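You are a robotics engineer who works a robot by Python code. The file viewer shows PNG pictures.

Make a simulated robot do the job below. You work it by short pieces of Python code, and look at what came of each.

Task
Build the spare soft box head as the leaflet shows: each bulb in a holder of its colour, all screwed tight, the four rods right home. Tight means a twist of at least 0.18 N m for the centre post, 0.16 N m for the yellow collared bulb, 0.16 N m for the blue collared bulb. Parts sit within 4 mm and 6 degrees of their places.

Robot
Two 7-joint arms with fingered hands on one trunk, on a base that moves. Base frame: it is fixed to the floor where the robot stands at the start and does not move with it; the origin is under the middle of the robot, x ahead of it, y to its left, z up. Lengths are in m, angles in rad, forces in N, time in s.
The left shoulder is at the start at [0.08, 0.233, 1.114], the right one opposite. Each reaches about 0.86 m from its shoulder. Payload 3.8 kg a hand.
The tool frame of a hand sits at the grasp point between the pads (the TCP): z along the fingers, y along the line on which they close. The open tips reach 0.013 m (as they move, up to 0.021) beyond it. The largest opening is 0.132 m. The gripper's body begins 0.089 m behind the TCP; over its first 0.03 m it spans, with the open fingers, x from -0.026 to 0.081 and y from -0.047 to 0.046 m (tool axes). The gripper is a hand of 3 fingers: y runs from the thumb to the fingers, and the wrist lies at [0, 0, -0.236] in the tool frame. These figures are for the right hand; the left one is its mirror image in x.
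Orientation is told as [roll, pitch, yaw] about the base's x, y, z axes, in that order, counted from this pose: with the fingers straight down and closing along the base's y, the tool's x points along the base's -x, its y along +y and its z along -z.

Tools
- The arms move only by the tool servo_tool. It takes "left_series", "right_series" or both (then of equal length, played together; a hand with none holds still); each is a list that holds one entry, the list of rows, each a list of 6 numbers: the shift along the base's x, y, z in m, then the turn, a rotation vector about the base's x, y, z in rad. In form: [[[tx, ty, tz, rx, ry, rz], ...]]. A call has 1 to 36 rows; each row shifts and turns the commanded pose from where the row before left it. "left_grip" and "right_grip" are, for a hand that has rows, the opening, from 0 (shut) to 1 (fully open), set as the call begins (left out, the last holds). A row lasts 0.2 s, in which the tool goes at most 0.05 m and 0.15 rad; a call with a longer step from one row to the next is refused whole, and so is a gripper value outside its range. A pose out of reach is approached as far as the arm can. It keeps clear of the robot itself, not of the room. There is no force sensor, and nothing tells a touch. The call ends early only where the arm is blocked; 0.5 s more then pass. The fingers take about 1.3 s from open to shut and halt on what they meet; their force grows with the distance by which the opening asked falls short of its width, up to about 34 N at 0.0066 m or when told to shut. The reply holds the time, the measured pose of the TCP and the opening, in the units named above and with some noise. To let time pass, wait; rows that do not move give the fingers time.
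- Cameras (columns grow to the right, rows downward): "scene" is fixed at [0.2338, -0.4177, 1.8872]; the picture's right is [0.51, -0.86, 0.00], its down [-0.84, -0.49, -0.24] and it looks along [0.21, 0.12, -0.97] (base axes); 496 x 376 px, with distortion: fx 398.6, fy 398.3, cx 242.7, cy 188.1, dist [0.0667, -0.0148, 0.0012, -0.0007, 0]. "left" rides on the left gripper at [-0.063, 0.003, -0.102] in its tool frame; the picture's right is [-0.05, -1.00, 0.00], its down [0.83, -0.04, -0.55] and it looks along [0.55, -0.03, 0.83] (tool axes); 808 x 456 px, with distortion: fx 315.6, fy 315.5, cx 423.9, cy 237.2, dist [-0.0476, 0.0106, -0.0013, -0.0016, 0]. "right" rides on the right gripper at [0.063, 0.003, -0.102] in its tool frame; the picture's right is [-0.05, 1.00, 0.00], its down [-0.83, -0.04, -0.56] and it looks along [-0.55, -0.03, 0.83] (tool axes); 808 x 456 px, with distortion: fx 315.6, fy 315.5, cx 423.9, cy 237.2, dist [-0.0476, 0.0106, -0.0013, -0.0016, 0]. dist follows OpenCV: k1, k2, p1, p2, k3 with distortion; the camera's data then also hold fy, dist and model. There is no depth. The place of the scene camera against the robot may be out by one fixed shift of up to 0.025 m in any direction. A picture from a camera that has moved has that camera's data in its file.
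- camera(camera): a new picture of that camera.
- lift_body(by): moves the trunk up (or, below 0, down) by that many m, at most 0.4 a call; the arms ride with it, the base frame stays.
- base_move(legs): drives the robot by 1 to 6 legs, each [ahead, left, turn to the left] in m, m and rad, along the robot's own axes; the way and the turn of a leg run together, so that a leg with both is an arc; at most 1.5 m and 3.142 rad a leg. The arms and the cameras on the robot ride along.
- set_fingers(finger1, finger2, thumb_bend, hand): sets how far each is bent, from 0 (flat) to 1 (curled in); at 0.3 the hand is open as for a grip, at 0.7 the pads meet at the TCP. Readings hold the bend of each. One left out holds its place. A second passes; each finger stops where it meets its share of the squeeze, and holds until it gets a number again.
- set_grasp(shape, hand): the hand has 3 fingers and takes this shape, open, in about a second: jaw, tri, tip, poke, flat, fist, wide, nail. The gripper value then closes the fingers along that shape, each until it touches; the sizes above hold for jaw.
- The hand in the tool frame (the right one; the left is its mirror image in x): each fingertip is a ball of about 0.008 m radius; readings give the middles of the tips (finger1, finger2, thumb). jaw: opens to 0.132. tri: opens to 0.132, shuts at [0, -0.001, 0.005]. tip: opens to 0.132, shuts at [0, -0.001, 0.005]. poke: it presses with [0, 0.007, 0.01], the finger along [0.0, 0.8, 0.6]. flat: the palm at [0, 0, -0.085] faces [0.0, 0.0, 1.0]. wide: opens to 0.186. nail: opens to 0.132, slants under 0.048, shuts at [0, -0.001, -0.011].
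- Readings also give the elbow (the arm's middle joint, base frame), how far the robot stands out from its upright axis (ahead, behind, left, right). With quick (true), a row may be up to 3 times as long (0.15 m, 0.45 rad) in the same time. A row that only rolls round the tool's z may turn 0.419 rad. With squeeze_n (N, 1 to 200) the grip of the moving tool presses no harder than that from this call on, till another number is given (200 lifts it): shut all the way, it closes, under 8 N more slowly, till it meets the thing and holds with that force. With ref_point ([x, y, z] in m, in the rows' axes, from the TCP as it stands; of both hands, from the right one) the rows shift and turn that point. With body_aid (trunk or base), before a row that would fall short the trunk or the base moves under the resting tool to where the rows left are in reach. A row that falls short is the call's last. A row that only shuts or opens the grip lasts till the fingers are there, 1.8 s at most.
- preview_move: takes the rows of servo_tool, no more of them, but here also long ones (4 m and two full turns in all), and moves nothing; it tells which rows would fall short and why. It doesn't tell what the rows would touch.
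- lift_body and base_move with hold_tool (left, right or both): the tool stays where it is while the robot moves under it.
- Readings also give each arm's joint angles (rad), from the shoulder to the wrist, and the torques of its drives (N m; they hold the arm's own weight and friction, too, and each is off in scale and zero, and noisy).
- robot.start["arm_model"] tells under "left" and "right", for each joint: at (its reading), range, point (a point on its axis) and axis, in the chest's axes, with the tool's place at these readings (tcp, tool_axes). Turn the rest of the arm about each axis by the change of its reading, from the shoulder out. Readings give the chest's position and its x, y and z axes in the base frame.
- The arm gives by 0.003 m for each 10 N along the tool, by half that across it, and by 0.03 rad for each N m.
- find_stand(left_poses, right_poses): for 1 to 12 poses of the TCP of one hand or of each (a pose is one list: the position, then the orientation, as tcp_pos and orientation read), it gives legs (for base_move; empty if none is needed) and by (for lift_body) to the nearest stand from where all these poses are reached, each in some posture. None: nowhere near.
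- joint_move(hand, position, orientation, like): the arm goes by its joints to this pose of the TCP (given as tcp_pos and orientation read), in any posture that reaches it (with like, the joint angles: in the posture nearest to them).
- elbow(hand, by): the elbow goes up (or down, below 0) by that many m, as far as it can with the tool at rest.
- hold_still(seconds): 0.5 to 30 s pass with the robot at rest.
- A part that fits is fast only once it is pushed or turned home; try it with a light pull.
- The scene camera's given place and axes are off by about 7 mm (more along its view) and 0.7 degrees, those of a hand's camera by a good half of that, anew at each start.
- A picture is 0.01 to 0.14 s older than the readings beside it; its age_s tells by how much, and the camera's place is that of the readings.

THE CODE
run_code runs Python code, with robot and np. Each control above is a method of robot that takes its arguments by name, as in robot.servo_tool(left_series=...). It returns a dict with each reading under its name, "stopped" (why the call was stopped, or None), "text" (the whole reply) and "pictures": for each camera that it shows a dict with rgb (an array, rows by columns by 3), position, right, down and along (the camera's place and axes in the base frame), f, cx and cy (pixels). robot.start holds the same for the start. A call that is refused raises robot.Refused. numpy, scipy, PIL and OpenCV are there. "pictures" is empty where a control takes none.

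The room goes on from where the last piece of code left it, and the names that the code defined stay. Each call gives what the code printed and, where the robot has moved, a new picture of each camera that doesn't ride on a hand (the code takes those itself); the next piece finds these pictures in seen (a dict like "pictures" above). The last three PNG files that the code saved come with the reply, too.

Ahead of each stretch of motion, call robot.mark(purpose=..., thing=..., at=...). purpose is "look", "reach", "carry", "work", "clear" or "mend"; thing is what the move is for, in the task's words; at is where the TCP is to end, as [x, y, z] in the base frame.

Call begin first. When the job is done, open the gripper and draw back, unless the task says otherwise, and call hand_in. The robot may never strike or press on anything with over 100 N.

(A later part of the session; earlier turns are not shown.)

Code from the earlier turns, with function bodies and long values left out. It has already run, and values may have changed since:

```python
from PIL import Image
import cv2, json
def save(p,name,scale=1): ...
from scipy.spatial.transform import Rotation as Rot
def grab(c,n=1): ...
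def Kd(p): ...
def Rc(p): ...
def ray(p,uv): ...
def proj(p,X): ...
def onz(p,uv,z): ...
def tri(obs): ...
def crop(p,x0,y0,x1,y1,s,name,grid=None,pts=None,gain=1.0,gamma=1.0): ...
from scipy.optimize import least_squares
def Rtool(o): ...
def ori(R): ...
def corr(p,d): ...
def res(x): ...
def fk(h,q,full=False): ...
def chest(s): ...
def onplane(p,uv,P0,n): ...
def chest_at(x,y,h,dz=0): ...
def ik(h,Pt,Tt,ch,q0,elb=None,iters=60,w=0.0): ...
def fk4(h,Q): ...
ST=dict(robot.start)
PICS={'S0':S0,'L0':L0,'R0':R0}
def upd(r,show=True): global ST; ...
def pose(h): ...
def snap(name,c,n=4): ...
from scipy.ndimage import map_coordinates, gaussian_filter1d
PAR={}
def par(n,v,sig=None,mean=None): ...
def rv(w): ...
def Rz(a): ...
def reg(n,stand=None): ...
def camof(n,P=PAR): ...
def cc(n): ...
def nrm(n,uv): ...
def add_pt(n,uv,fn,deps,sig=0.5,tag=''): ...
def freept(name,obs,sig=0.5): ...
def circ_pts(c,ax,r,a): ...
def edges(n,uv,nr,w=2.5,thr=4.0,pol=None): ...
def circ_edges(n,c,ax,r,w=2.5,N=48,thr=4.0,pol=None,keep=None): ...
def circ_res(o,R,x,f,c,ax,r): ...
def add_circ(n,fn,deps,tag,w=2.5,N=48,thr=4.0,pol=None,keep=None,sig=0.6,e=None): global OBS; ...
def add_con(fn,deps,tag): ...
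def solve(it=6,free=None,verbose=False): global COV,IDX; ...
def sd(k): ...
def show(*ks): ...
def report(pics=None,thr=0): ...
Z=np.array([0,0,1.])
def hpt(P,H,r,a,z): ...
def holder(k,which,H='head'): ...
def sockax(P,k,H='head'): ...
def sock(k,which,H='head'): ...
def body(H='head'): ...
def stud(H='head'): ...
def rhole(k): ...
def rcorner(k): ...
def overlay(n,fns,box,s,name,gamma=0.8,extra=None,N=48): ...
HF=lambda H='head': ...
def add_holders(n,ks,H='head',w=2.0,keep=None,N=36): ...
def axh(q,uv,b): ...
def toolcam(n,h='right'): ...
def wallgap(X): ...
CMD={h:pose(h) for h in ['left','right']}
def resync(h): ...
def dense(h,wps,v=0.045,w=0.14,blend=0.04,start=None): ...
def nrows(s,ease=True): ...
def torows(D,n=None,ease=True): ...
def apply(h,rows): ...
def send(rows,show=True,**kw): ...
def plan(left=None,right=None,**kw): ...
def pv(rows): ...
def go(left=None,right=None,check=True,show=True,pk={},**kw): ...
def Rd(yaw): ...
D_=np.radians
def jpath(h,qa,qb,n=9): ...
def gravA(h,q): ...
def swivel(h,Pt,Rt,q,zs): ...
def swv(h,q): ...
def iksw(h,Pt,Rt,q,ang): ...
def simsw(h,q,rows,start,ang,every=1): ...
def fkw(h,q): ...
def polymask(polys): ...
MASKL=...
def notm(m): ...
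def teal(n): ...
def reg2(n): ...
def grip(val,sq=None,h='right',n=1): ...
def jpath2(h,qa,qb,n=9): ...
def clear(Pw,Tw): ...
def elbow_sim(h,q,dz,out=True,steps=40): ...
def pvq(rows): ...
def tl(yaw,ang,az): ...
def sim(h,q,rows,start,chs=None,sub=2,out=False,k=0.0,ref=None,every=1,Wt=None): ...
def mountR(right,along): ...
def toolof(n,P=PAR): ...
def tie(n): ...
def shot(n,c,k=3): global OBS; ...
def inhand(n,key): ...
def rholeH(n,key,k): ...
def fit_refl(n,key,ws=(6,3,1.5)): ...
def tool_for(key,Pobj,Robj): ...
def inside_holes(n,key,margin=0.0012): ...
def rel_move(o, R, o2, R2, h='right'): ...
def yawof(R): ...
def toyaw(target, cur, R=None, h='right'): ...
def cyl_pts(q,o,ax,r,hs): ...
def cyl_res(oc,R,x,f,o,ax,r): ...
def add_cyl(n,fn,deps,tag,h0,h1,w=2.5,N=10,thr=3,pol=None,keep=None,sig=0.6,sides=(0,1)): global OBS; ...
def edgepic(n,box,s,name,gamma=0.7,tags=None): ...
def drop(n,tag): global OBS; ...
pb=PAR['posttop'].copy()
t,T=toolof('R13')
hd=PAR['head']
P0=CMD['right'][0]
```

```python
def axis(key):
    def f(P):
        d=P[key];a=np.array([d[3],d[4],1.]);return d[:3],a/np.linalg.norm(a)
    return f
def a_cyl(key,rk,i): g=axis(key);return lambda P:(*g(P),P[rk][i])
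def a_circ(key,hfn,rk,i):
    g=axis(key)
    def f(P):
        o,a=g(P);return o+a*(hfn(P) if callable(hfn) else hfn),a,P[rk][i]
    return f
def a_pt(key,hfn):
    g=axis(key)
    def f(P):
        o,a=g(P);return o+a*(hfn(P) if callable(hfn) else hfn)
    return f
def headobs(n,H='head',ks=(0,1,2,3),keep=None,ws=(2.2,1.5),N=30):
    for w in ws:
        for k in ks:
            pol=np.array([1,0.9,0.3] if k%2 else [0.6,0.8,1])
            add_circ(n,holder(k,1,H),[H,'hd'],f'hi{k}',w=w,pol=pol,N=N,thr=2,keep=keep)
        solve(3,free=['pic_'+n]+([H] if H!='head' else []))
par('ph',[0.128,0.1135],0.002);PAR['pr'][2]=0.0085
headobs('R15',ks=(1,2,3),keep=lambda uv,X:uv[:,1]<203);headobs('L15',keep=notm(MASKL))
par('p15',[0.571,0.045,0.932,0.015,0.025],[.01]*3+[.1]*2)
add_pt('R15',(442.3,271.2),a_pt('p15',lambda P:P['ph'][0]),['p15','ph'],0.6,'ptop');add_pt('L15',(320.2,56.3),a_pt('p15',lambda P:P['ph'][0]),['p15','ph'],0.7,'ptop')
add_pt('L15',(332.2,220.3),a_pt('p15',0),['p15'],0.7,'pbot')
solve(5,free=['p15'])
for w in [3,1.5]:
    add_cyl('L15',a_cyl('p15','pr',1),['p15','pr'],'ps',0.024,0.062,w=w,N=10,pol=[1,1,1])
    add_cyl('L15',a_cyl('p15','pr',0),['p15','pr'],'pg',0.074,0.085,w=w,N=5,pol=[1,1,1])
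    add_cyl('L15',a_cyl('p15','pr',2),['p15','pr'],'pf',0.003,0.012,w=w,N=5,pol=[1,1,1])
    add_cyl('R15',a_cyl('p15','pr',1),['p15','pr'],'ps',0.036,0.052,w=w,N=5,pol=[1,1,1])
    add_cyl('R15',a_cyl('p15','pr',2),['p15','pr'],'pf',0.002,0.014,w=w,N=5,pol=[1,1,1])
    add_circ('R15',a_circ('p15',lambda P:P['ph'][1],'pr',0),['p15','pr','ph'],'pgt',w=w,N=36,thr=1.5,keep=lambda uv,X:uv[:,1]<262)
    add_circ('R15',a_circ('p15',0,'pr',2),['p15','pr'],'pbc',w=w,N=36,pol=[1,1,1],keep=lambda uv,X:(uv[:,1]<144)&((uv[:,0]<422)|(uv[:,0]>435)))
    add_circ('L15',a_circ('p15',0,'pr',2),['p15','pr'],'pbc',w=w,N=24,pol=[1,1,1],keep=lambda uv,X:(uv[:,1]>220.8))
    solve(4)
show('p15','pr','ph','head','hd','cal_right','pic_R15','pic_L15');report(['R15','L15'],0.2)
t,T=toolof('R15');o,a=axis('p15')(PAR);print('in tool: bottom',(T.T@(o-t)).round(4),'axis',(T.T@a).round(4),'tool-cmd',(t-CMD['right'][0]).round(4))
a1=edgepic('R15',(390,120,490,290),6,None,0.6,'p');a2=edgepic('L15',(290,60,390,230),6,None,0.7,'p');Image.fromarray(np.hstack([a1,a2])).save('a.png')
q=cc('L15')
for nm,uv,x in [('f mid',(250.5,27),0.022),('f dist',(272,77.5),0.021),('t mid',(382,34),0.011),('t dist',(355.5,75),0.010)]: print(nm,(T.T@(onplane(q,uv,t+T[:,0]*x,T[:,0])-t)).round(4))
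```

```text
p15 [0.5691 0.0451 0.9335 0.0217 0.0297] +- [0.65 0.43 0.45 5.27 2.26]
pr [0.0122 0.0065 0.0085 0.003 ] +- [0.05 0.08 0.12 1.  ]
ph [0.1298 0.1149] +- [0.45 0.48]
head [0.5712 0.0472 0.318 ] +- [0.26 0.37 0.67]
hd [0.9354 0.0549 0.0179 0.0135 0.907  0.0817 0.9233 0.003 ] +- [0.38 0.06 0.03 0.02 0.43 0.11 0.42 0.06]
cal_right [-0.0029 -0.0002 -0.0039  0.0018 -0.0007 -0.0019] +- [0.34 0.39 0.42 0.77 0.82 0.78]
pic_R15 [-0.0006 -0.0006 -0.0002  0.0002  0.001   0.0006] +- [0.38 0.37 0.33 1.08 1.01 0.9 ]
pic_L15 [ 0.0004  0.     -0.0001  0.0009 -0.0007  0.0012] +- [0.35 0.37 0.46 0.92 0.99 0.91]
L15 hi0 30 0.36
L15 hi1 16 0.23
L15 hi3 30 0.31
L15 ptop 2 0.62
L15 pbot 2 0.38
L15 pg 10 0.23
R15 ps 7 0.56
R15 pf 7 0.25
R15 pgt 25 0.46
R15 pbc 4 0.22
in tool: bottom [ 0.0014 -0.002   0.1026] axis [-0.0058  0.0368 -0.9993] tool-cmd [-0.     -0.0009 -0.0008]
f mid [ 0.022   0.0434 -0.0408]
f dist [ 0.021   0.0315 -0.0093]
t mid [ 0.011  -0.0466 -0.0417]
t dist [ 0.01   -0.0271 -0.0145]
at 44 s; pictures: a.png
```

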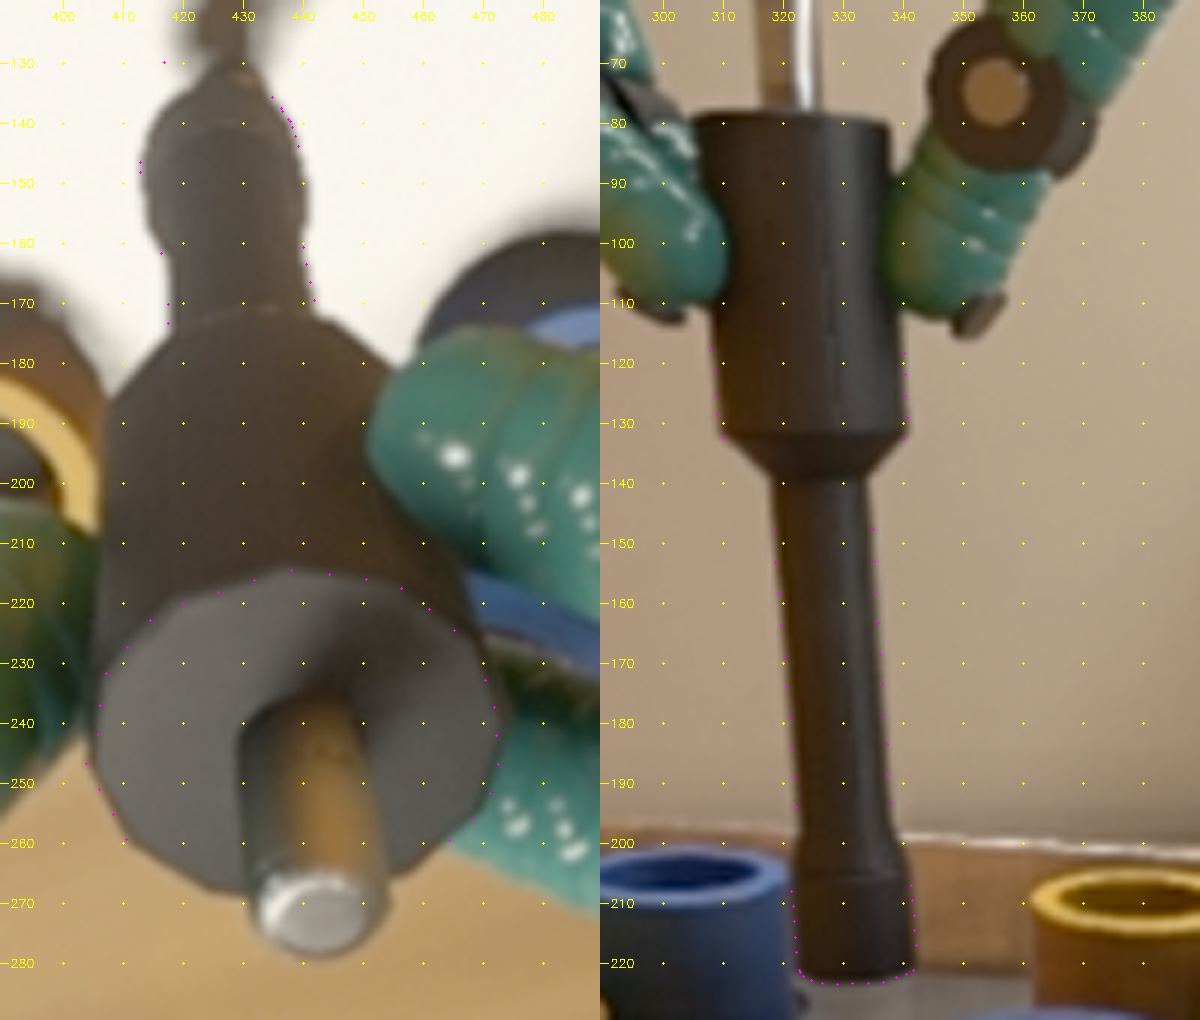

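```python
def align_cmd(o,a,o2,a2=Z,h='right',frac=1.0):
    w=np.cross(a,a2);s=np.linalg.norm(w);w=w/s*np.arcsin(s)*frac if s>1e-9 else w
    return rel_move(np.array(o),np.eye(3),o2,rv(w),h)
hd=PAR['head'];o,a=axis('p15')(PAR);o=o+[0.0003,-0.0002,0]
P1,T1=align_cmd(o,a,[hd[0],hd[1],0.9262])
go(right=[(P1,T1,0.003)])
def fitpost(nr,nl,key,init,H='head',top=True,ws=(3,1.5),foot=True):
    par(key,init,[.01]*3+[.1]*2)
    for w in ws:
        add_cyl(nl,a_cyl(key,'pr',1),[key,'pr'],'ps',0.032,0.062,w=w,N=10,pol=[1,1,1])
        add_cyl(nl,a_cyl(key,'pr',0),[key,'pr'],'pg',0.076,0.088,w=w,N=5,pol=[1,1,1])
        add_circ(nl,a_circ(key,lambda P:P['ph'][1],'pr',0),[key,'pr','ph'],'pgt',w=w,N=36,pol=[1,1,1],keep=lambda uv,X:(uv[:,1]<np.median(uv[:,1]))&(np.abs(uv[:,0]-uv[:,0].mean())>6)&(np.abs(uv[:,0]-uv[:,0].mean())<14))
        if foot:
            add_cyl(nl,a_cyl(key,'pr',2),[key,'pr'],'pf',0.003,0.012,w=w,N=5,pol=[1,1,1])
            add_circ(nl,a_circ(key,0,'pr',2),[key,'pr'],'pbc',w=w,N=24,pol=[1,1,1],keep=lambda uv,X:(uv[:,1]>np.median(uv[:,1])+0.4))
        if nr:
            add_cyl(nr,a_cyl(key,'pr',1),[key,'pr'],'ps',0.036,0.052,w=w,N=5,pol=[1,1,1])
            add_cyl(nr,a_cyl(key,'pr',2),[key,'pr'],'pf',0.002,0.014,w=w,N=5,pol=[1,1,1])
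            add_circ(nr,a_circ(key,lambda P:P['ph'][1],'pr',0),[key,'pr','ph'],'pgt',w=w,N=36,thr=1.5,keep=lambda uv,X:uv[:,1]<262)
        solve(4,free=[key])
shot('R16','right');shot('L16','left');print(ST['right_fingertips'])
headobs('R16',ks=(1,2,3),keep=lambda uv,X:uv[:,1]<203);headobs('L16',keep=notm(MASKL))
fitpost('R16','L16','p16',[hd[0],hd[1],0.9262,0,0]);show('p16');print(hd)
t,T=toolof('R16');o,a=axis('p16')(PAR);print('in tool: bottom',(T.T@(o-t)).round(4),'axis',(T.T@a).round(4),'tool-cmd',(t-CMD['right'][0]).round(4))
a1=edgepic('R16',(390,120,490,290),6,None,0.6,'p');a2=edgepic('L16',(290,80,390,250),6,None,0.7,'p');Image.fromarray(np.hstack([a1,a2])).save('a.png')
```

```text
preview 4 rows: every row is in reach
NOTE ["right joints allow a turn about the tool's z of: [6.109, -0.175]"]
t45.2 right n=4 [0.5706 0.0463 1.0289] [0.034, 0.0, -0.524] err mm [-0.1 -0.  -0.8] mrad [-0.  5. -0.] w 0.0174 elb [0.5122, -0.2493, 1.2062] 
   q [2.175, 0.775, -1.299, 1.255, -1.351, 1.717, -2.709] tq [18.32, 4.21, 7.26, -0.83, 0.08, -0.1, 0.04] chest [0.0616, -0.1545, 1.1015]
[[0.0126, 0.0153, 0.005], [-0.0119, 0.0159, 0.0051], [0.0001, -0.0168, 0.0045]]
p16 [ 5.717e-01  4.760e-02  9.262e-01 -1.100e-03  7.000e-04] +- [0.39 0.15 0.12 3.34 1.46]
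[0.57121965 0.04717382 0.31799758]
in tool: bottom [ 0.     -0.0017  0.1034] axis [ 0.0013  0.0342 -0.9994] tool-cmd [ 0.0001 -0.0004 -0.0001]
at 45 s; pictures: scene, a.png
```

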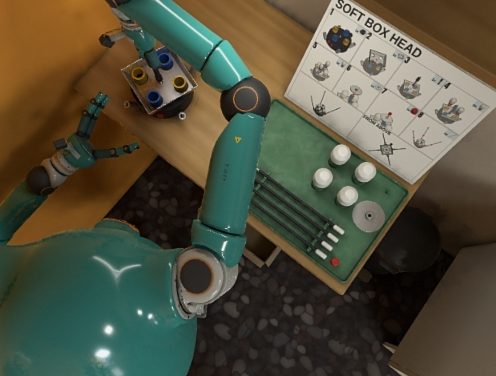

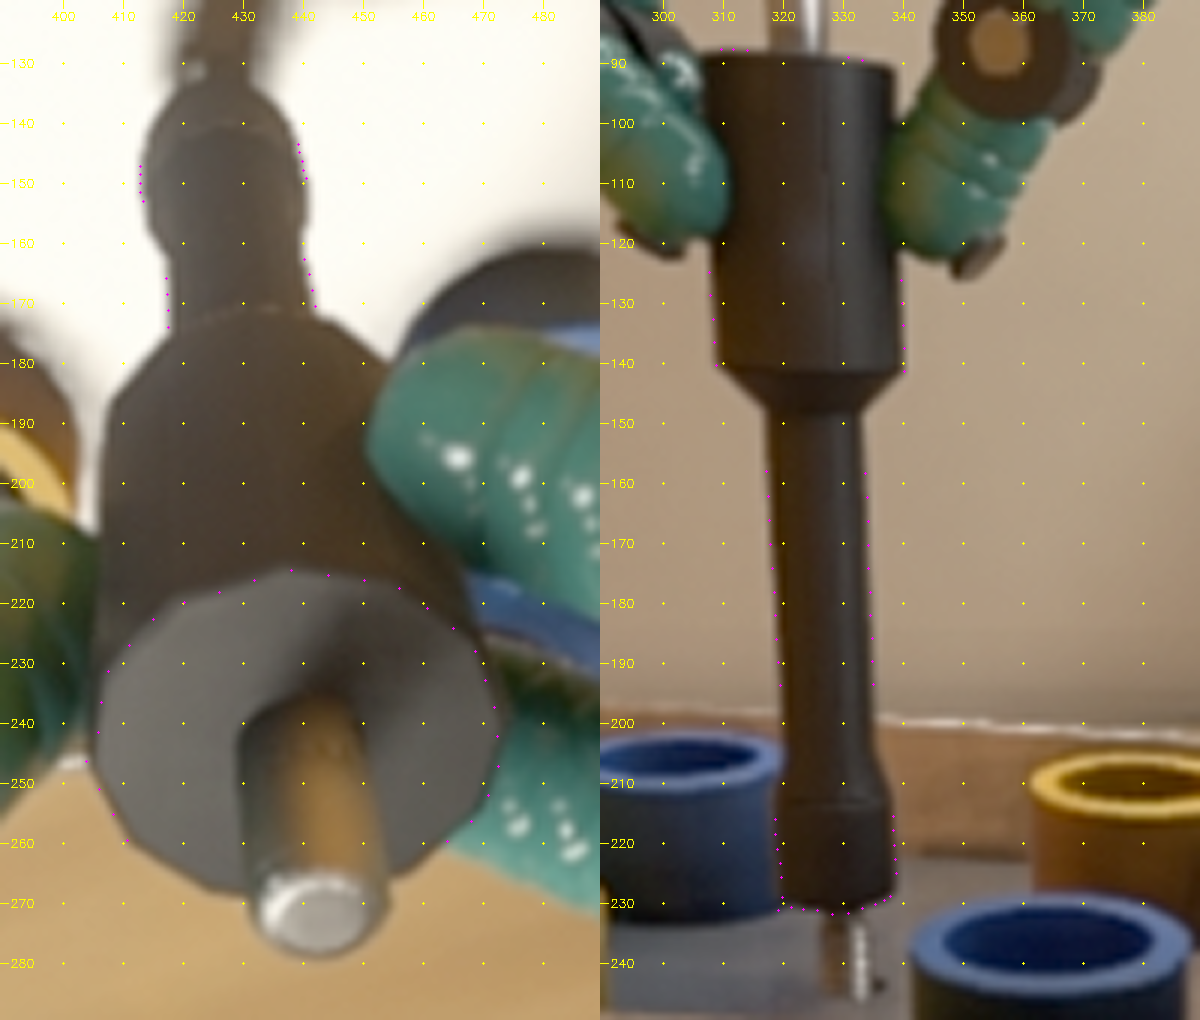

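```python
go(right=[(CMD['right'][0]+[-0.0004,-0.0004,-0.0072],None,0.002)])
def look_post(i,init,nr=True,foot=True):
    shot(f'R{i}','right');shot(f'L{i}','left')
    headobs(f'R{i}',ks=(1,2,3),keep=lambda uv,X:uv[:,1]<203) if nr else None
    headobs(f'L{i}',keep=notm(MASKL))
    fitpost(f'R{i}' if nr else None,f'L{i}',f'p{i}',init,ws=(4,2,1.5),foot=foot);show(f'p{i}')
    t,T=toolof(f'R{i}');o,a=axis(f'p{i}')(PAR);print('in tool: bottom',(T.T@(o-t)).round(4),'axis',(T.T@a).round(4),'tool-cmd',(t-CMD['right'][0]).round(4),ST['right_fingertips'])
    a1=edgepic(f'R{i}',(390,120,490,290),6,None,0.6,'p');a2=edgepic(f'L{i}',(290,90,390,260),6,None,0.7,'p');Image.fromarray(np.hstack([a1,a2])).save('a.png')
look_post(17,[hd[0],hd[1],0.9205,0,0])
```

```text
preview 5 rows: every row is in reach
NOTE ["right joints allow a turn about the tool's z of: [6.109, -0.175]"]
t46.5 right n=5 [0.5713 0.0455 1.0218] [0.034, 0.0, -0.524] err mm [ 1.  -0.4 -0.7] mrad [-0.  5. -0.] w 0.0174 elb [0.5124, -0.2499, 1.2017] 
   q [2.161, 0.778, -1.3, 1.271, -1.356, 1.707, -2.702] tq [18.21, 4.32, 7.3, -0.82, -0.02, -0.11, 0.01] chest [0.0616, -0.1544, 1.1015]
p17 [0.5702 0.047  0.9191 0.004  0.0018] +- [0.41 0.16 0.14 3.31 1.45]
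in tool: bottom [ 0.0008 -0.0019  0.1027] axis [-0.002   0.0358 -0.9994] tool-cmd [-0.0001 -0.0007 -0.0006] [[0.0126, 0.0153, 0.005], [-0.0119, 0.0159, 0.0051], [0.0001, -0.0168, 0.0045]]
at 47 s; pictures: scene, a.png
```

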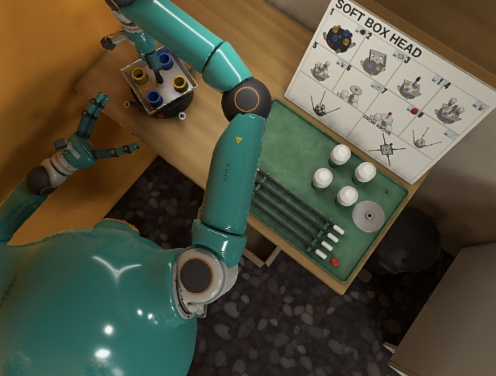

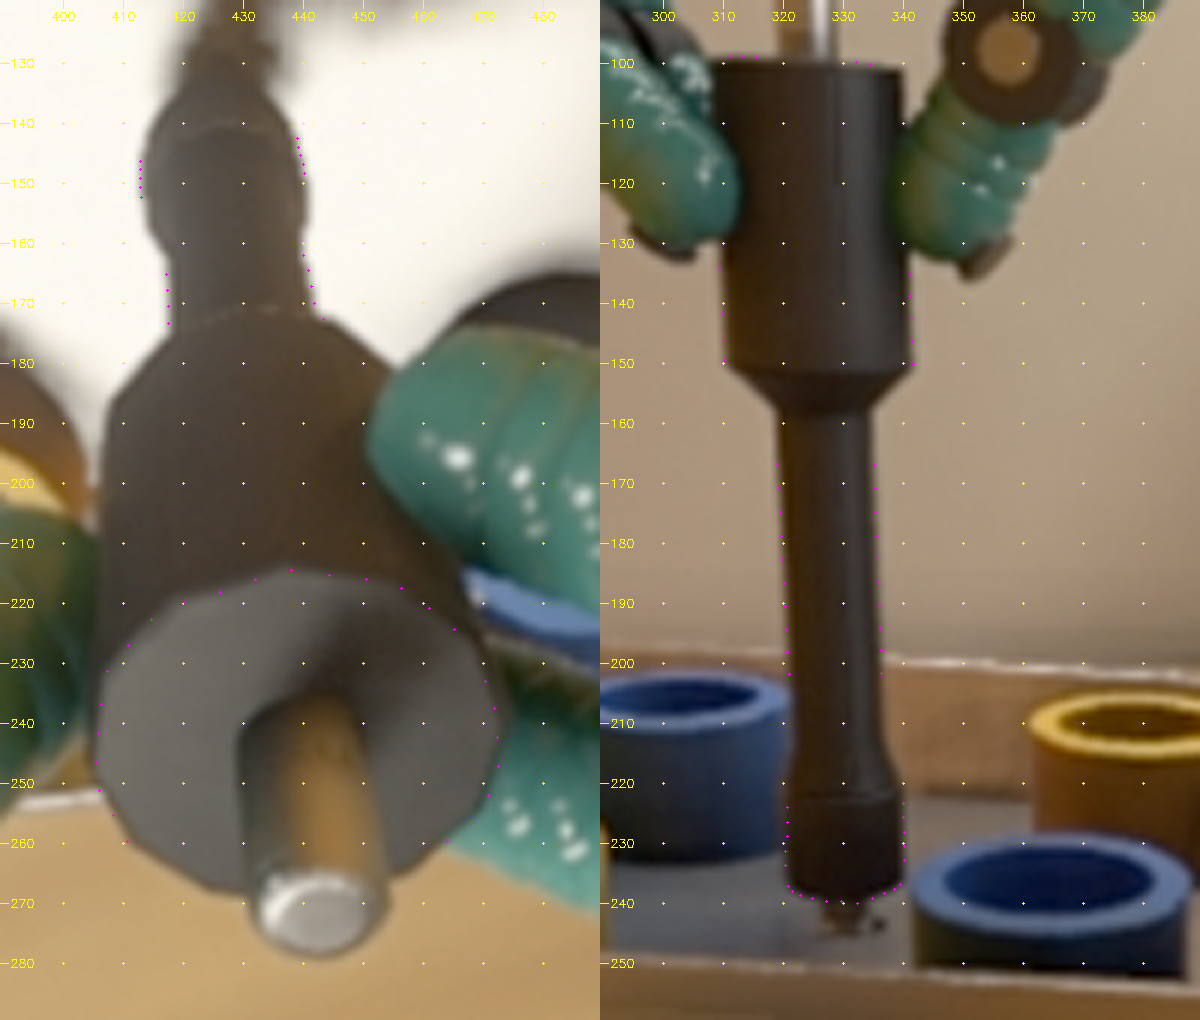

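```python
go(right=[(CMD['right'][0]+[0.0002,0.0002,-0.005],None,0.002)])
look_post(18,[hd[0],hd[1],0.9155,0,0])
```

```text
preview 4 rows: every row is in reach
NOTE ["right joints allow a turn about the tool's z of: [6.109, -0.175]"]
t47.4 right n=4 [0.5703 0.0451 1.0201] [0.034, 0.001, -0.525] err mm [-0.2 -1.   2.6] mrad [ 0.  6. -1.] w 0.0174 elb [0.5147, -0.2507, 1.2002] 
   q [2.157, 0.78, -1.3, 1.274, -1.36, 1.7, -2.7] tq [15.9, 3.11, 5.87, -0.99, 0.21, 0.04, -0.06] chest [0.0613, -0.1546, 1.1016]
p18 [ 0.5713  0.0471  0.9162 -0.0011 -0.0012] +- [0.37 0.14 0.1  3.19 1.38]
in tool: bottom [-0.     -0.0016  0.1033] axis [ 9.000e-04  3.340e-02 -9.994e-01] tool-cmd [-0.0002 -0.0008  0.002 ] [[0.0126, 0.0153, 0.005], [-0.0119, 0.0159, 0.0051], [0.0001, -0.0168, 0.0045]]
at 47 s; pictures: scene, a.png
```

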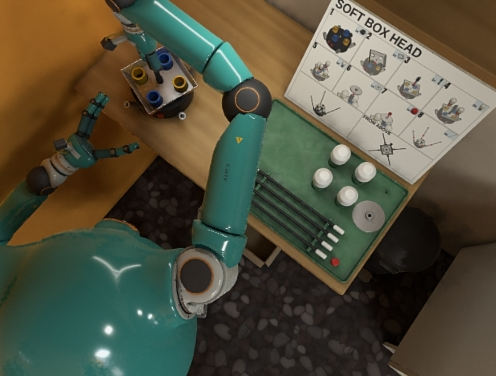

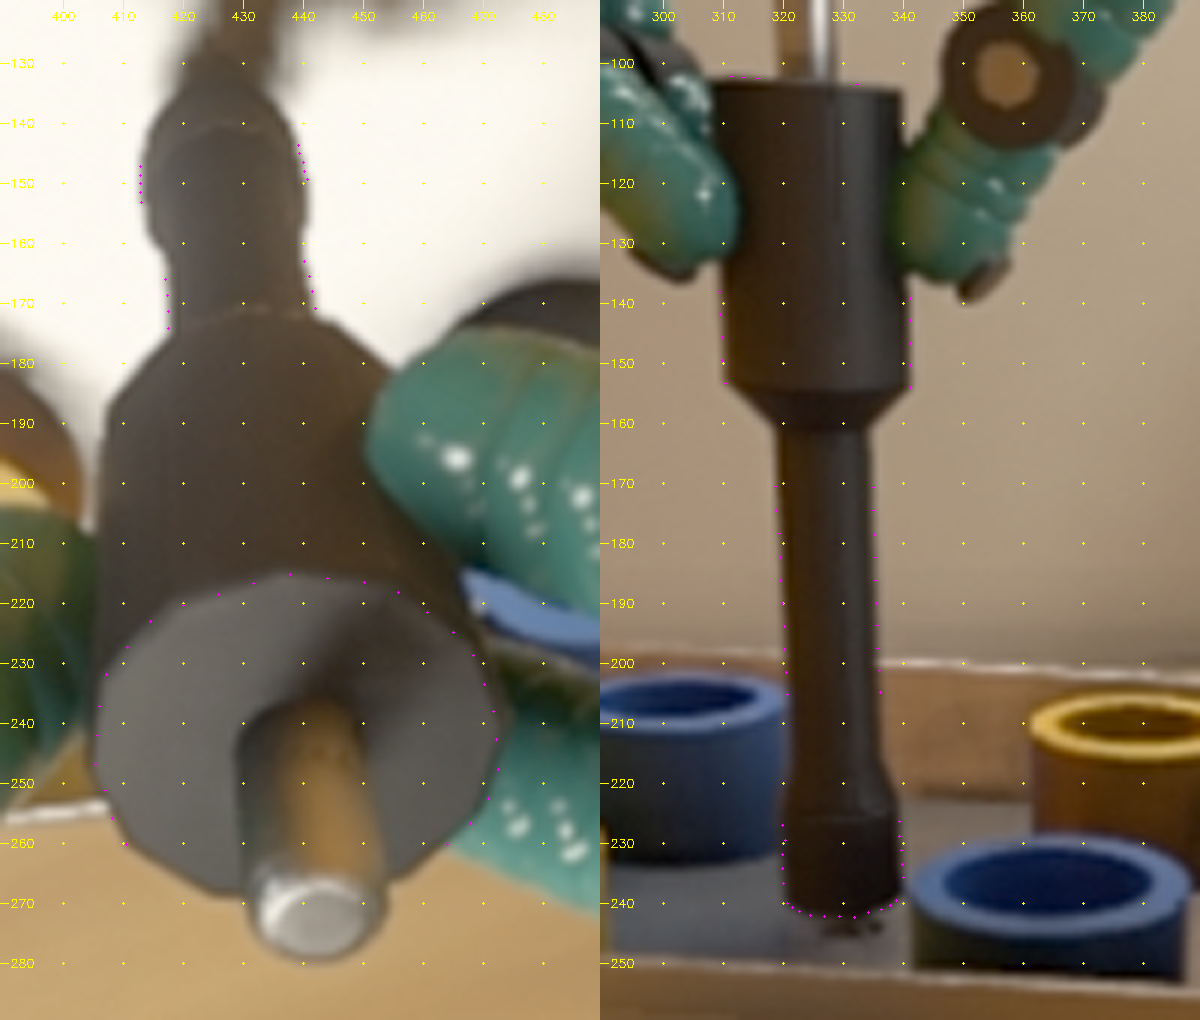

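```python
def screw_rows(C,ang,dz,step=0.3,h='right',ease=True):
    P_,T=CMD[h];n=int(np.ceil(abs(ang)/step))+(1 if ease else 0);wt=np.ones(n)
    if ease and n>=3: wt[0]=wt[-1]=0.5
    u=np.r_[0,np.cumsum(wt)]/wt.sum();C=np.array([C[0],C[1],P_[2]])
    Pk=np.array([C+Rz(ang*t)@(P_-C)+Z*dz*t for t in u])
    return np.c_[np.diff(Pk,axis=0),np.outer(np.diff(u)*ang,Z)]
robot.mark(purpose='work',thing='centre post',at=CMD['right'][0].tolist())
Cp=[0.5712,0.0475]
try:
    send({'right':screw_rows(Cp,-D_(180),-0.001,0.3)})
except robot.Refused as e:
    print('refused',e)
```

```text
NOTE ["right joints allow a turn about the tool's z of: [2.793, -3.316]"]
t50.3 right n=12 [0.5701 0.048  1.0178] [0.031, -0.003, 2.619] err mm [-1.8 -0.9  1.3] mrad [ 4. -4.  1.] w 0.0187 elb [0.4992, -0.232, 1.2352] 
   q [2.316, 0.735, -1.592, 1.157, -1.138, 1.625, 0.342] tq [14.87, 2.82, 5.0, -1.15, 0.5, 0.12, 0.1] chest [0.0633, -0.1542, 1.0989]
at 50 s; pictures: scene
```

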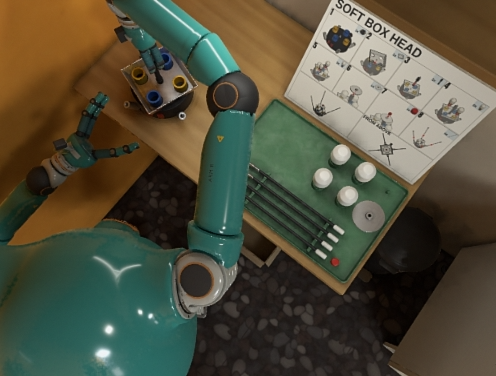

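```python
def look2(i,init,box=(230,90,470,350)):
    shot(f'L{i}','left');headobs(f'L{i}',keep=notm(MASKL))
    key=f'p{i}';par(key,init,[.0005,.0005,.01,.01,.01])
    for w in (3,1.5):
        add_cyl(f'L{i}',a_cyl(key,'pr',1),[key,'pr'],'ps',0.032,0.062,w=w,N=10,pol=[1,1,1])
        add_circ(f'L{i}',a_circ(key,0,'pr',2),[key,'pr'],'pbc',w=w,N=24,pol=[1,1,1],keep=lambda uv,X:(uv[:,1]>np.median(uv[:,1])+0.4))
        solve(3,free=[key])
    show(key,f'pic_L{i}');edgepic(f'L{i}',box,5,'a.png',0.7)
look2(19,[hd[0],hd[1],0.9145,0,0]);print(ST['right_fingertips'])
shot('R19','right');crop(PICS['R19'],280,20,580,320,3,'b.png',gamma=0.6)
```

```text
p19 [ 5.712e-01  4.720e-02  9.160e-01 -2.000e-04 -1.000e-03] +- [0.49 0.25 0.28 9.82 5.49]
pic_L19 [ 0.0003 -0.0009 -0.0006  0.002  -0.0008  0.0015] +- 
[[0.0125, 0.0157, 0.004], [-0.0117, 0.0152, 0.0049], [0.0001, -0.0168, 0.0045]]
at 50 s; pictures: a.png, b.png
```

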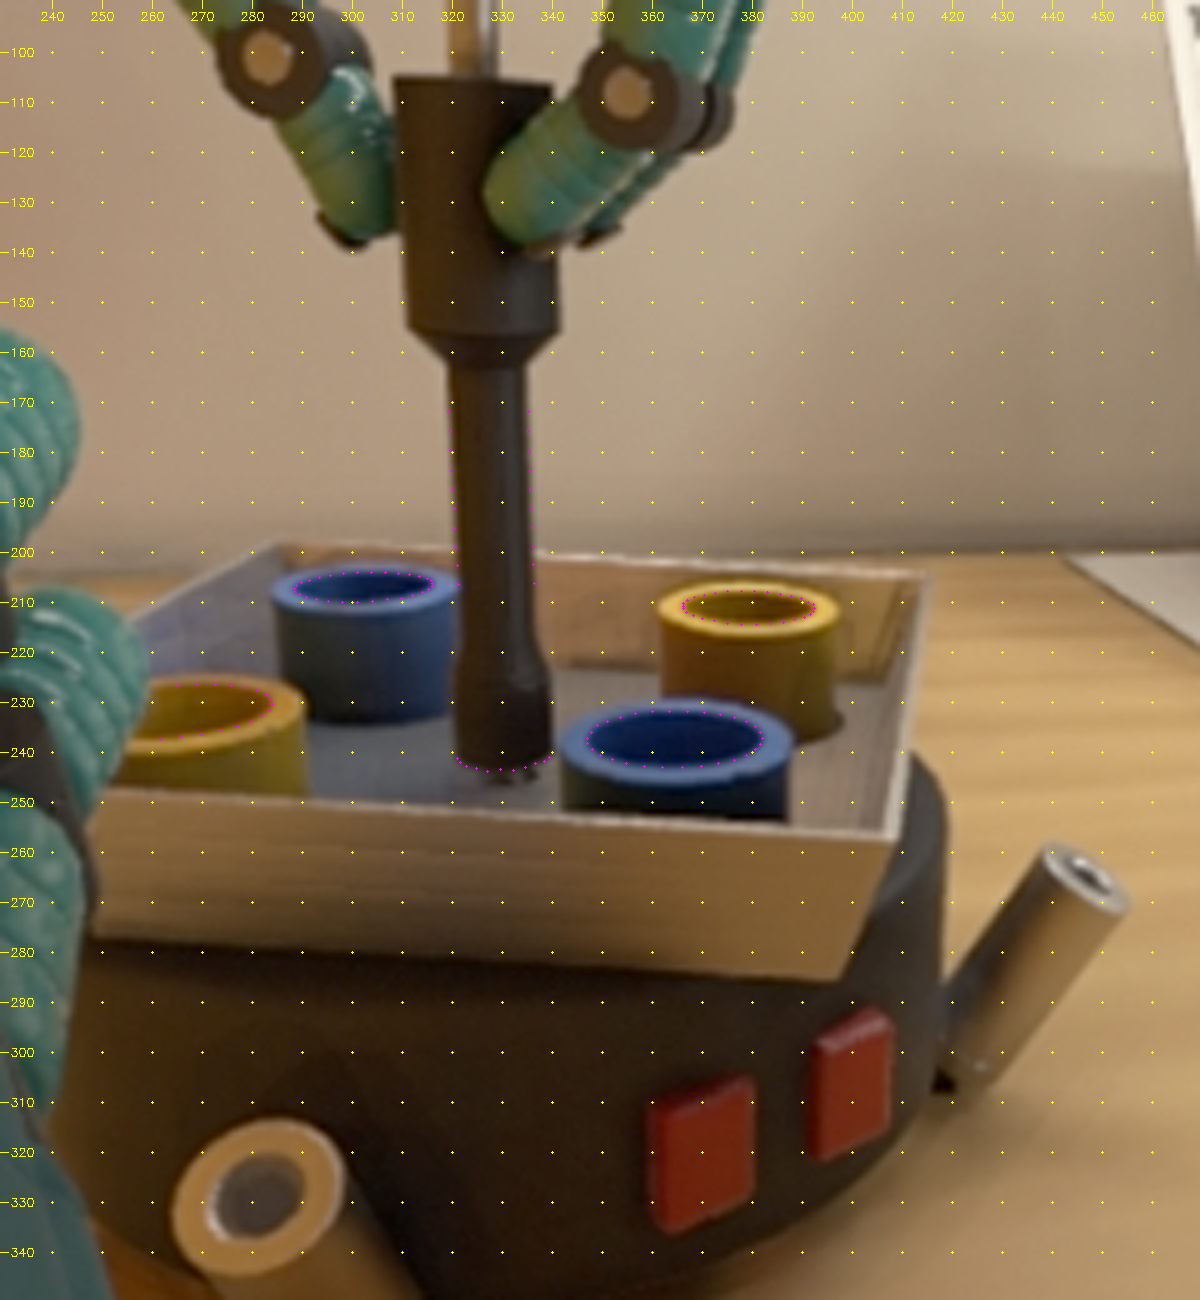

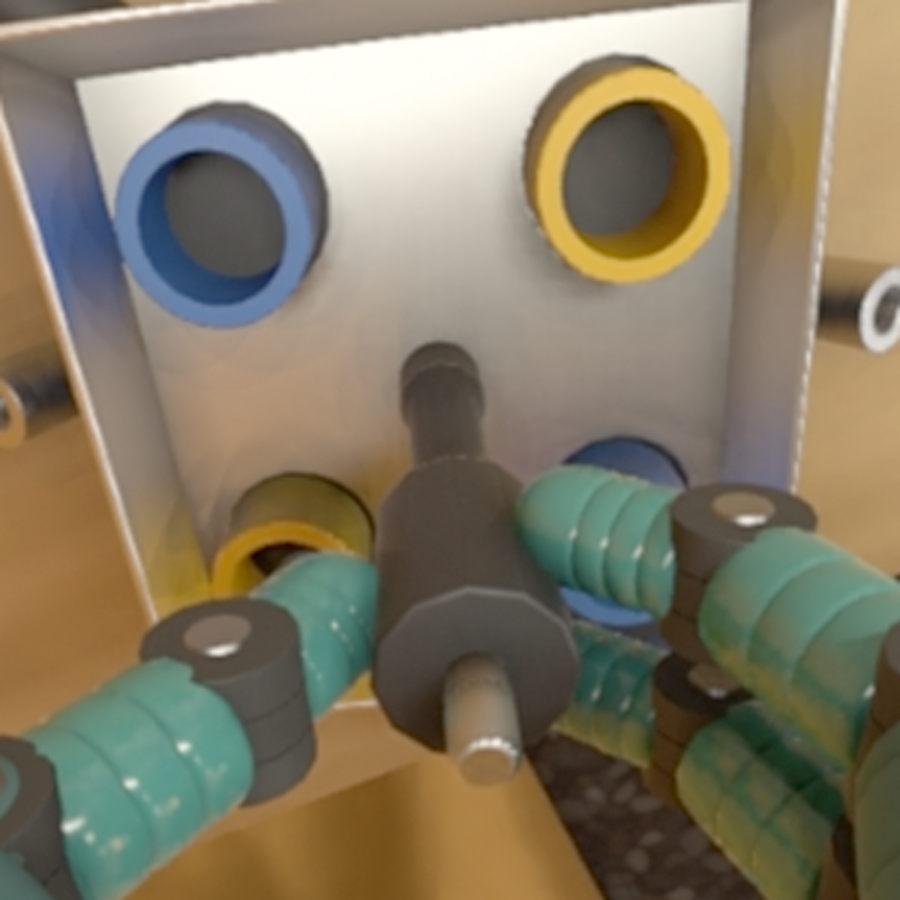

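```python
def shift(na,nb,box,init=(0,0)):
    x0,y0,x1,y1=box;A=cv2.GaussianBlur(PICS[na]['rgb'].astype(np.float32).mean(2),(0,0),0.8);B=cv2.GaussianBlur(PICS[nb]['rgb'].astype(np.float32).mean(2),(0,0),0.8)
    yy,xx=np.mgrid[y0:y1,x0:x1];a=A[y0:y1,x0:x1]
    def f(p):
        b=map_coordinates(B,[yy+p[1],xx+p[0]],order=3);return (b*p[2]+p[3]-a).ravel()
    return least_squares(f,[init[0],init[1],1,0],loss='soft_l1',f_scale=3).x[:2].round(2)
for a,b in [('L17','L18'),('L18','L19')]:
    print(a,b,'blue',shift(a,b,(342,226,392,250)),'farblue',shift(a,b,(282,198,316,214)),'cone',shift(a,b,(305,146,347,168),(0,2)),'foot',shift(a,b,(318,218,342,247),(0,1)),'wall',shift(a,b,(430,190,470,210)))
print(toolof('R18')[0],toolof('R19')[0])
headobs('R19',ks=(0,3),keep=lambda uv,X:uv[:,1]<203);print(toolof('R19')[0],CMD['right'][0])
# reflector floor height from the hole rims in close pictures
par('rs',[hd[0],hd[1],hd[2]],0.01);par('rz',[0.9105],0.01)
for w in (2,1.5):
    for k in range(4): add_circ('R11',lambda P,k=k:(hpt(P,'rs',P['hd'][1],k*np.pi/2,P['rz'][0]),Z,P['rf'][1]),['rs','rz','hd','rf'],f'rsh{k}',w=w,N=48,pol=[1,1,1],keep=lambda uv,X:uv[:,1]<uv[:,1].mean()-12)
    solve(3,free=['rs','rz'])
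show('rs','rz')
```

```text
L17 L18 blue [-0.15  0.25] farblue [-0.06  0.24] cone [-0.19  2.93] foot [-0.18  2.34] wall [0.   0.22]
L18 L19 blue [0.1  0.66] farblue [0.22 0.71] cone [0. 2.] foot [0.14 0.91] wall [0.1 0.4]
[0.57036037 0.04534384 1.01949566] [0.57177506 0.04878985 1.0194201 ]
[0.57201102 0.04828208 1.0183372 ] [0.5718716  0.04886762 1.01649751]
rs [0.5714 0.046  0.3167] +- [0.06 0.05 0.79]
rz [0.9109] +- [0.13]
at 50 s; pictures: none, as the robot has not moved
```

```python
send({'right':screw_rows(Cp,-D_(143),-0.0008,0.36)})
look2(20,[hd[0],hd[1],0.9145,0,0]);print(ST['right_fingertips'])
for a,b in [('L18','L20'),('L19','L20')]:
    print(a,b,'blue',shift(a,b,(342,226,392,250)),'farblue',shift(a,b,(282,198,316,214)),'cone',shift(a,b,(305,146,347,168),(0,2)))
shot('R20','right');crop(PICS['R20'],280,20,580,320,3,'b.png',gamma=0.6)
```

```text
NOTE ["right joints allow a turn about the tool's z of: [0.524, -5.934]"]
t52.2 right n=8 [0.5715 0.0453 1.0183] [0.04, -0.007, 0.125] err mm [ 0.  -0.7  2.6] mrad [ 4. -3.  3.] w 0.019 elb [0.4814, -0.2494, 1.2779] 
   q [2.489, 0.78, -1.892, 1.265, -0.93, 1.4, 2.789] tq [15.24, 1.14, 4.69, -1.46, 0.74, -0.03, 0.05] chest [0.0627, -0.1537, 1.0978]
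p20 [ 0.5712  0.0472  0.9155 -0.0011 -0.0013] +- [0.49 0.27 0.32 9.85 5.77]
pic_L20 [ 0.0005 -0.0003 -0.0004  0.0008 -0.0012  0.0008] +- 
[[0.0125, 0.0157, 0.004], [-0.0123, 0.0163, 0.0048], [0.0001, -0.0169, 0.0031]]
L18 L20 blue [-0.12  0.11] farblue [-0.04  0.1 ] cone [-0.09  1.48]
L19 L20 blue [-0.35 -0.59] farblue [-0.54 -0.52] cone [0. 2.]
at 52 s; pictures: scene, a.png, b.png
```

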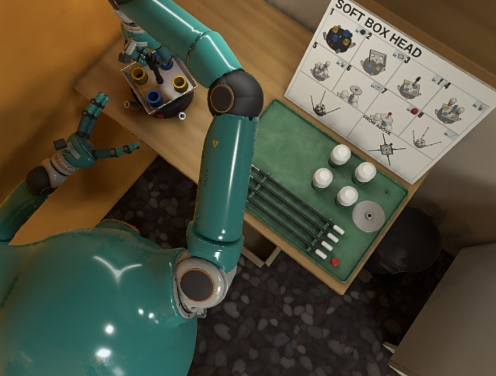

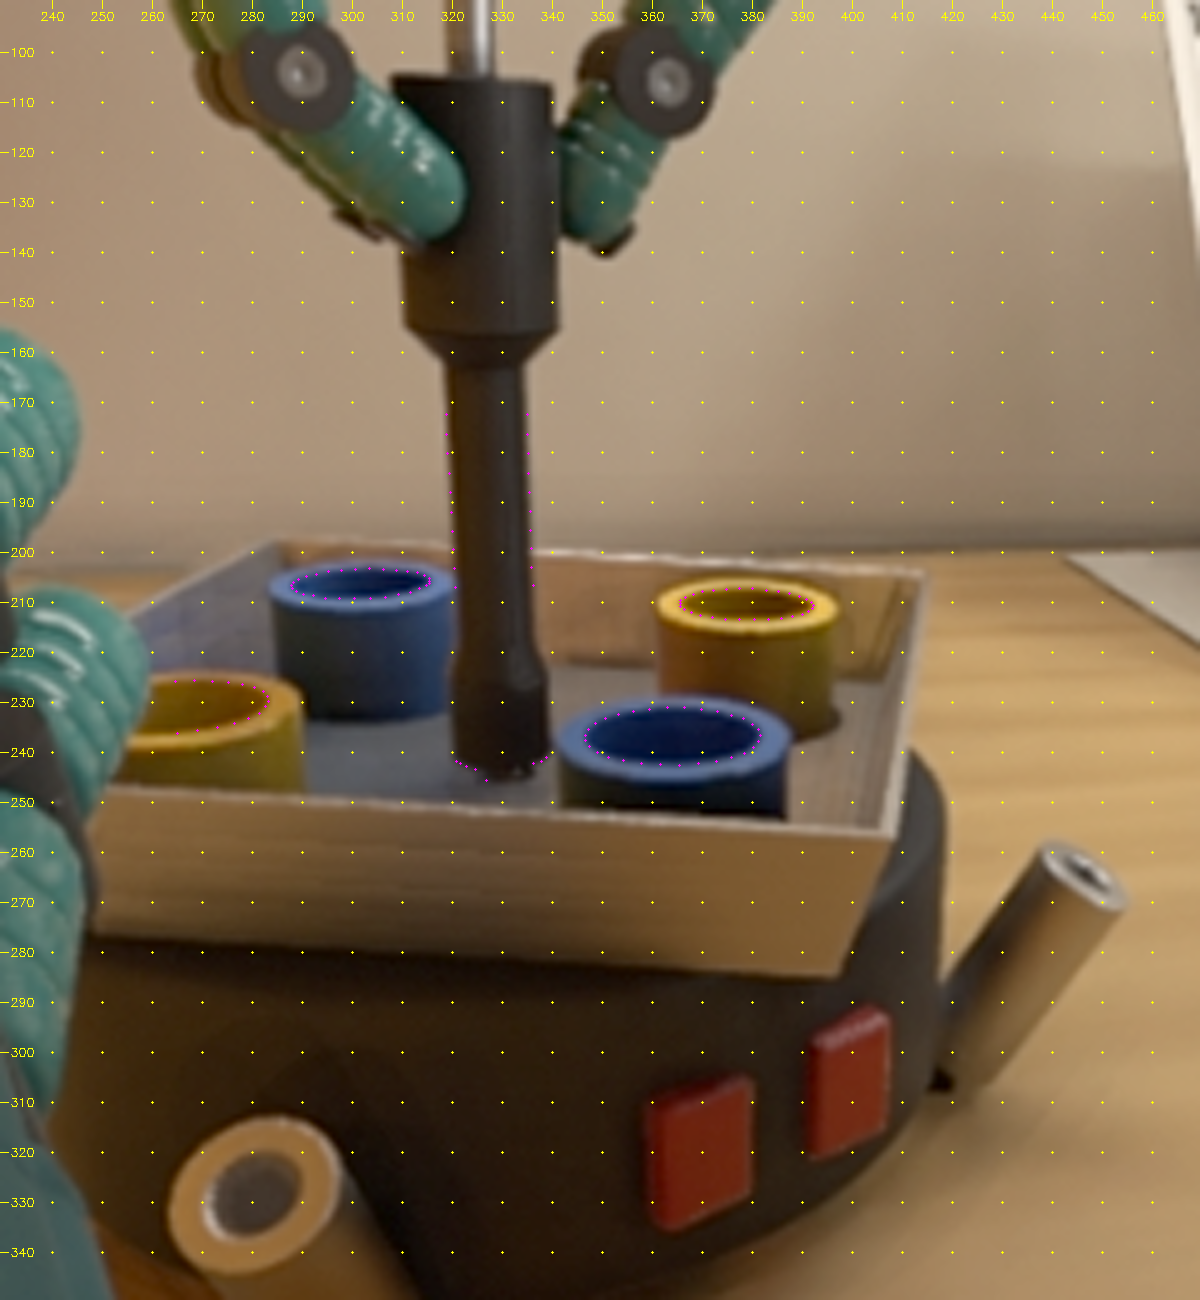

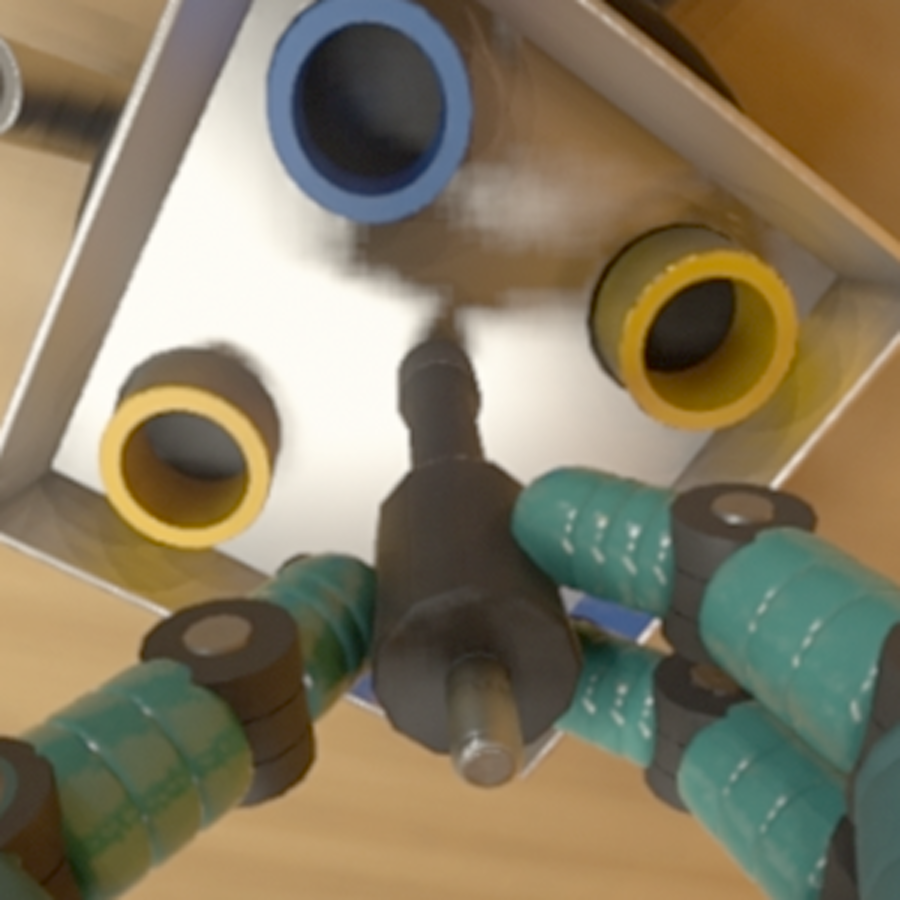

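```python
def shift(na,nb,box,init=(0,0)):
    x0,y0,x1,y1=box;A=cv2.GaussianBlur(PICS[na]['rgb'].astype(np.float32).mean(2),(0,0),0.8).astype(float);B=cv2.GaussianBlur(PICS[nb]['rgb'].astype(np.float32).mean(2),(0,0),0.8).astype(float)
    from scipy.ndimage import spline_filter
    B=spline_filter(B,3);yy,xx=np.mgrid[y0:y1,x0:x1];a=A[y0:y1,x0:x1]
    def f(p):
        b=map_coordinates(B,[yy+p[1],xx+p[0]],order=3,prefilter=False);return (b*p[2]+p[3]-a).ravel()
    return least_squares(f,[init[0]+.13,init[1]+.13,1,0.1],loss='soft_l1',f_scale=3,diff_step=1e-3,x_scale=[1,1,.1,10]).x[:2].round(2)
def roll_to(Pt,ang,step=0.40,h='right',upright=True):
    # roll about the vertical by ang while going to Pt and standing the hand upright
    P_,T=CMD[h];n=int(np.ceil(abs(ang)/step))+1;wt=np.ones(n);wt[0]=wt[-1]=0.5;u=np.r_[0,np.cumsum(wt)]/wt.sum()
    y0=ori(T)[2];tilt=Rot.from_matrix(Rd(y0).T@T).as_rotvec()
    Rk=Rot.from_matrix([Rd(y0+ang*t)@rv(tilt*((1-t) if upright else 1)) for t in u]);Pk=P_+np.outer(u,np.array(Pt)-P_)
    return np.c_[np.diff(Pk,axis=0),(Rk[1:]*Rk[:-1].inv()).as_rotvec()]
Z0=np.zeros((1,6))
def postz(i,guess):
    shot(f'L{i}','left');n=f'L{i}'
    b=shift('L18',n,(342,226,392,250));fb=shift('L18',n,(282,198,316,214));c=shift('L18',n,(305,146,347,168),(0,guess));sk=shift('L18',n,(430,252,460,280));sl=shift('L18',n,(260,310,302,346))
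    print('  blue',b,'far',fb,'sockets',sk,sl,'cone',c,'-> sunk mm',round((c[1]-(b[1]+fb[1])/2)*0.82,2))
def post_stroke(i,guess,ang=322,sq=14,ztcp=1.0185,feed=0.0016):
    robot.mark(purpose='work',thing='centre post',at=[Cp[0],Cp[1],ztcp])
    back=ST['right_joint angles'][6]+2.82
    send({'right':np.vstack([Z0,roll_to([Cp[0],Cp[1],ztcp],back)])},right_grip=0.34)
    send({'right':np.vstack([Z0,screw_rows(Cp,-D_(ang),-feed,0.40)])},right_grip=0.0,squeeze_n=sq)
    print(ST['right_fingertips']);postz(i,guess)
post_stroke(21,2.8)
crop(PICS['L21'],230,90,470,350,4,'a.png',gamma=0.7)
```

```text
NOTE ["right joints allow a turn about the tool's z of: [6.109, -0.175]"]
t56.8 right n=17 [0.5697 0.0468 1.0186] [0.005, -0.001, -0.55] err mm [-1.5 -0.7  0.1] mrad [ 4. -3.  2.] w 0.0454 elb [0.5129, -0.2421, 1.2008] 
   q [2.173, 0.754, -1.311, 1.225, -1.347, 1.73, -2.693] tq [17.9, 4.39, 6.9, -0.75, 0.16, -0.04, -0.02] chest [0.064, -0.1546, 1.1]
NOTE ["right joints allow a turn about the tool's z of: [0.524, -5.934]"]
t61.9 right n=17 [0.5701 0.0471 1.0172] [-0.001, -0.002, 0.107] err mm [-1.1 -0.4  0.3] mrad [-1. -2. -4.] w 0.0178 elb [0.4822, -0.2394, 1.2719] 
   q [2.484, 0.745, -1.885, 1.222, -0.935, 1.447, 2.801] tq [18.2, 2.97, 5.41, -2.56, 0.09, -0.1, 0.07] chest [0.0634, -0.1542, 1.0975]
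[[0.0121, 0.015, 0.0045], [-0.0124, 0.0152, 0.0052], [-0.0001, -0.0189, 0.0045]]
  blue [ 0.09 -0.02] far [ 0.07 -0.05] sockets [0.06 0.02] [-0.11  0.11] cone [0.13 2.51] -> sunk mm 2.09
at 62 s; pictures: scene, a.png
```

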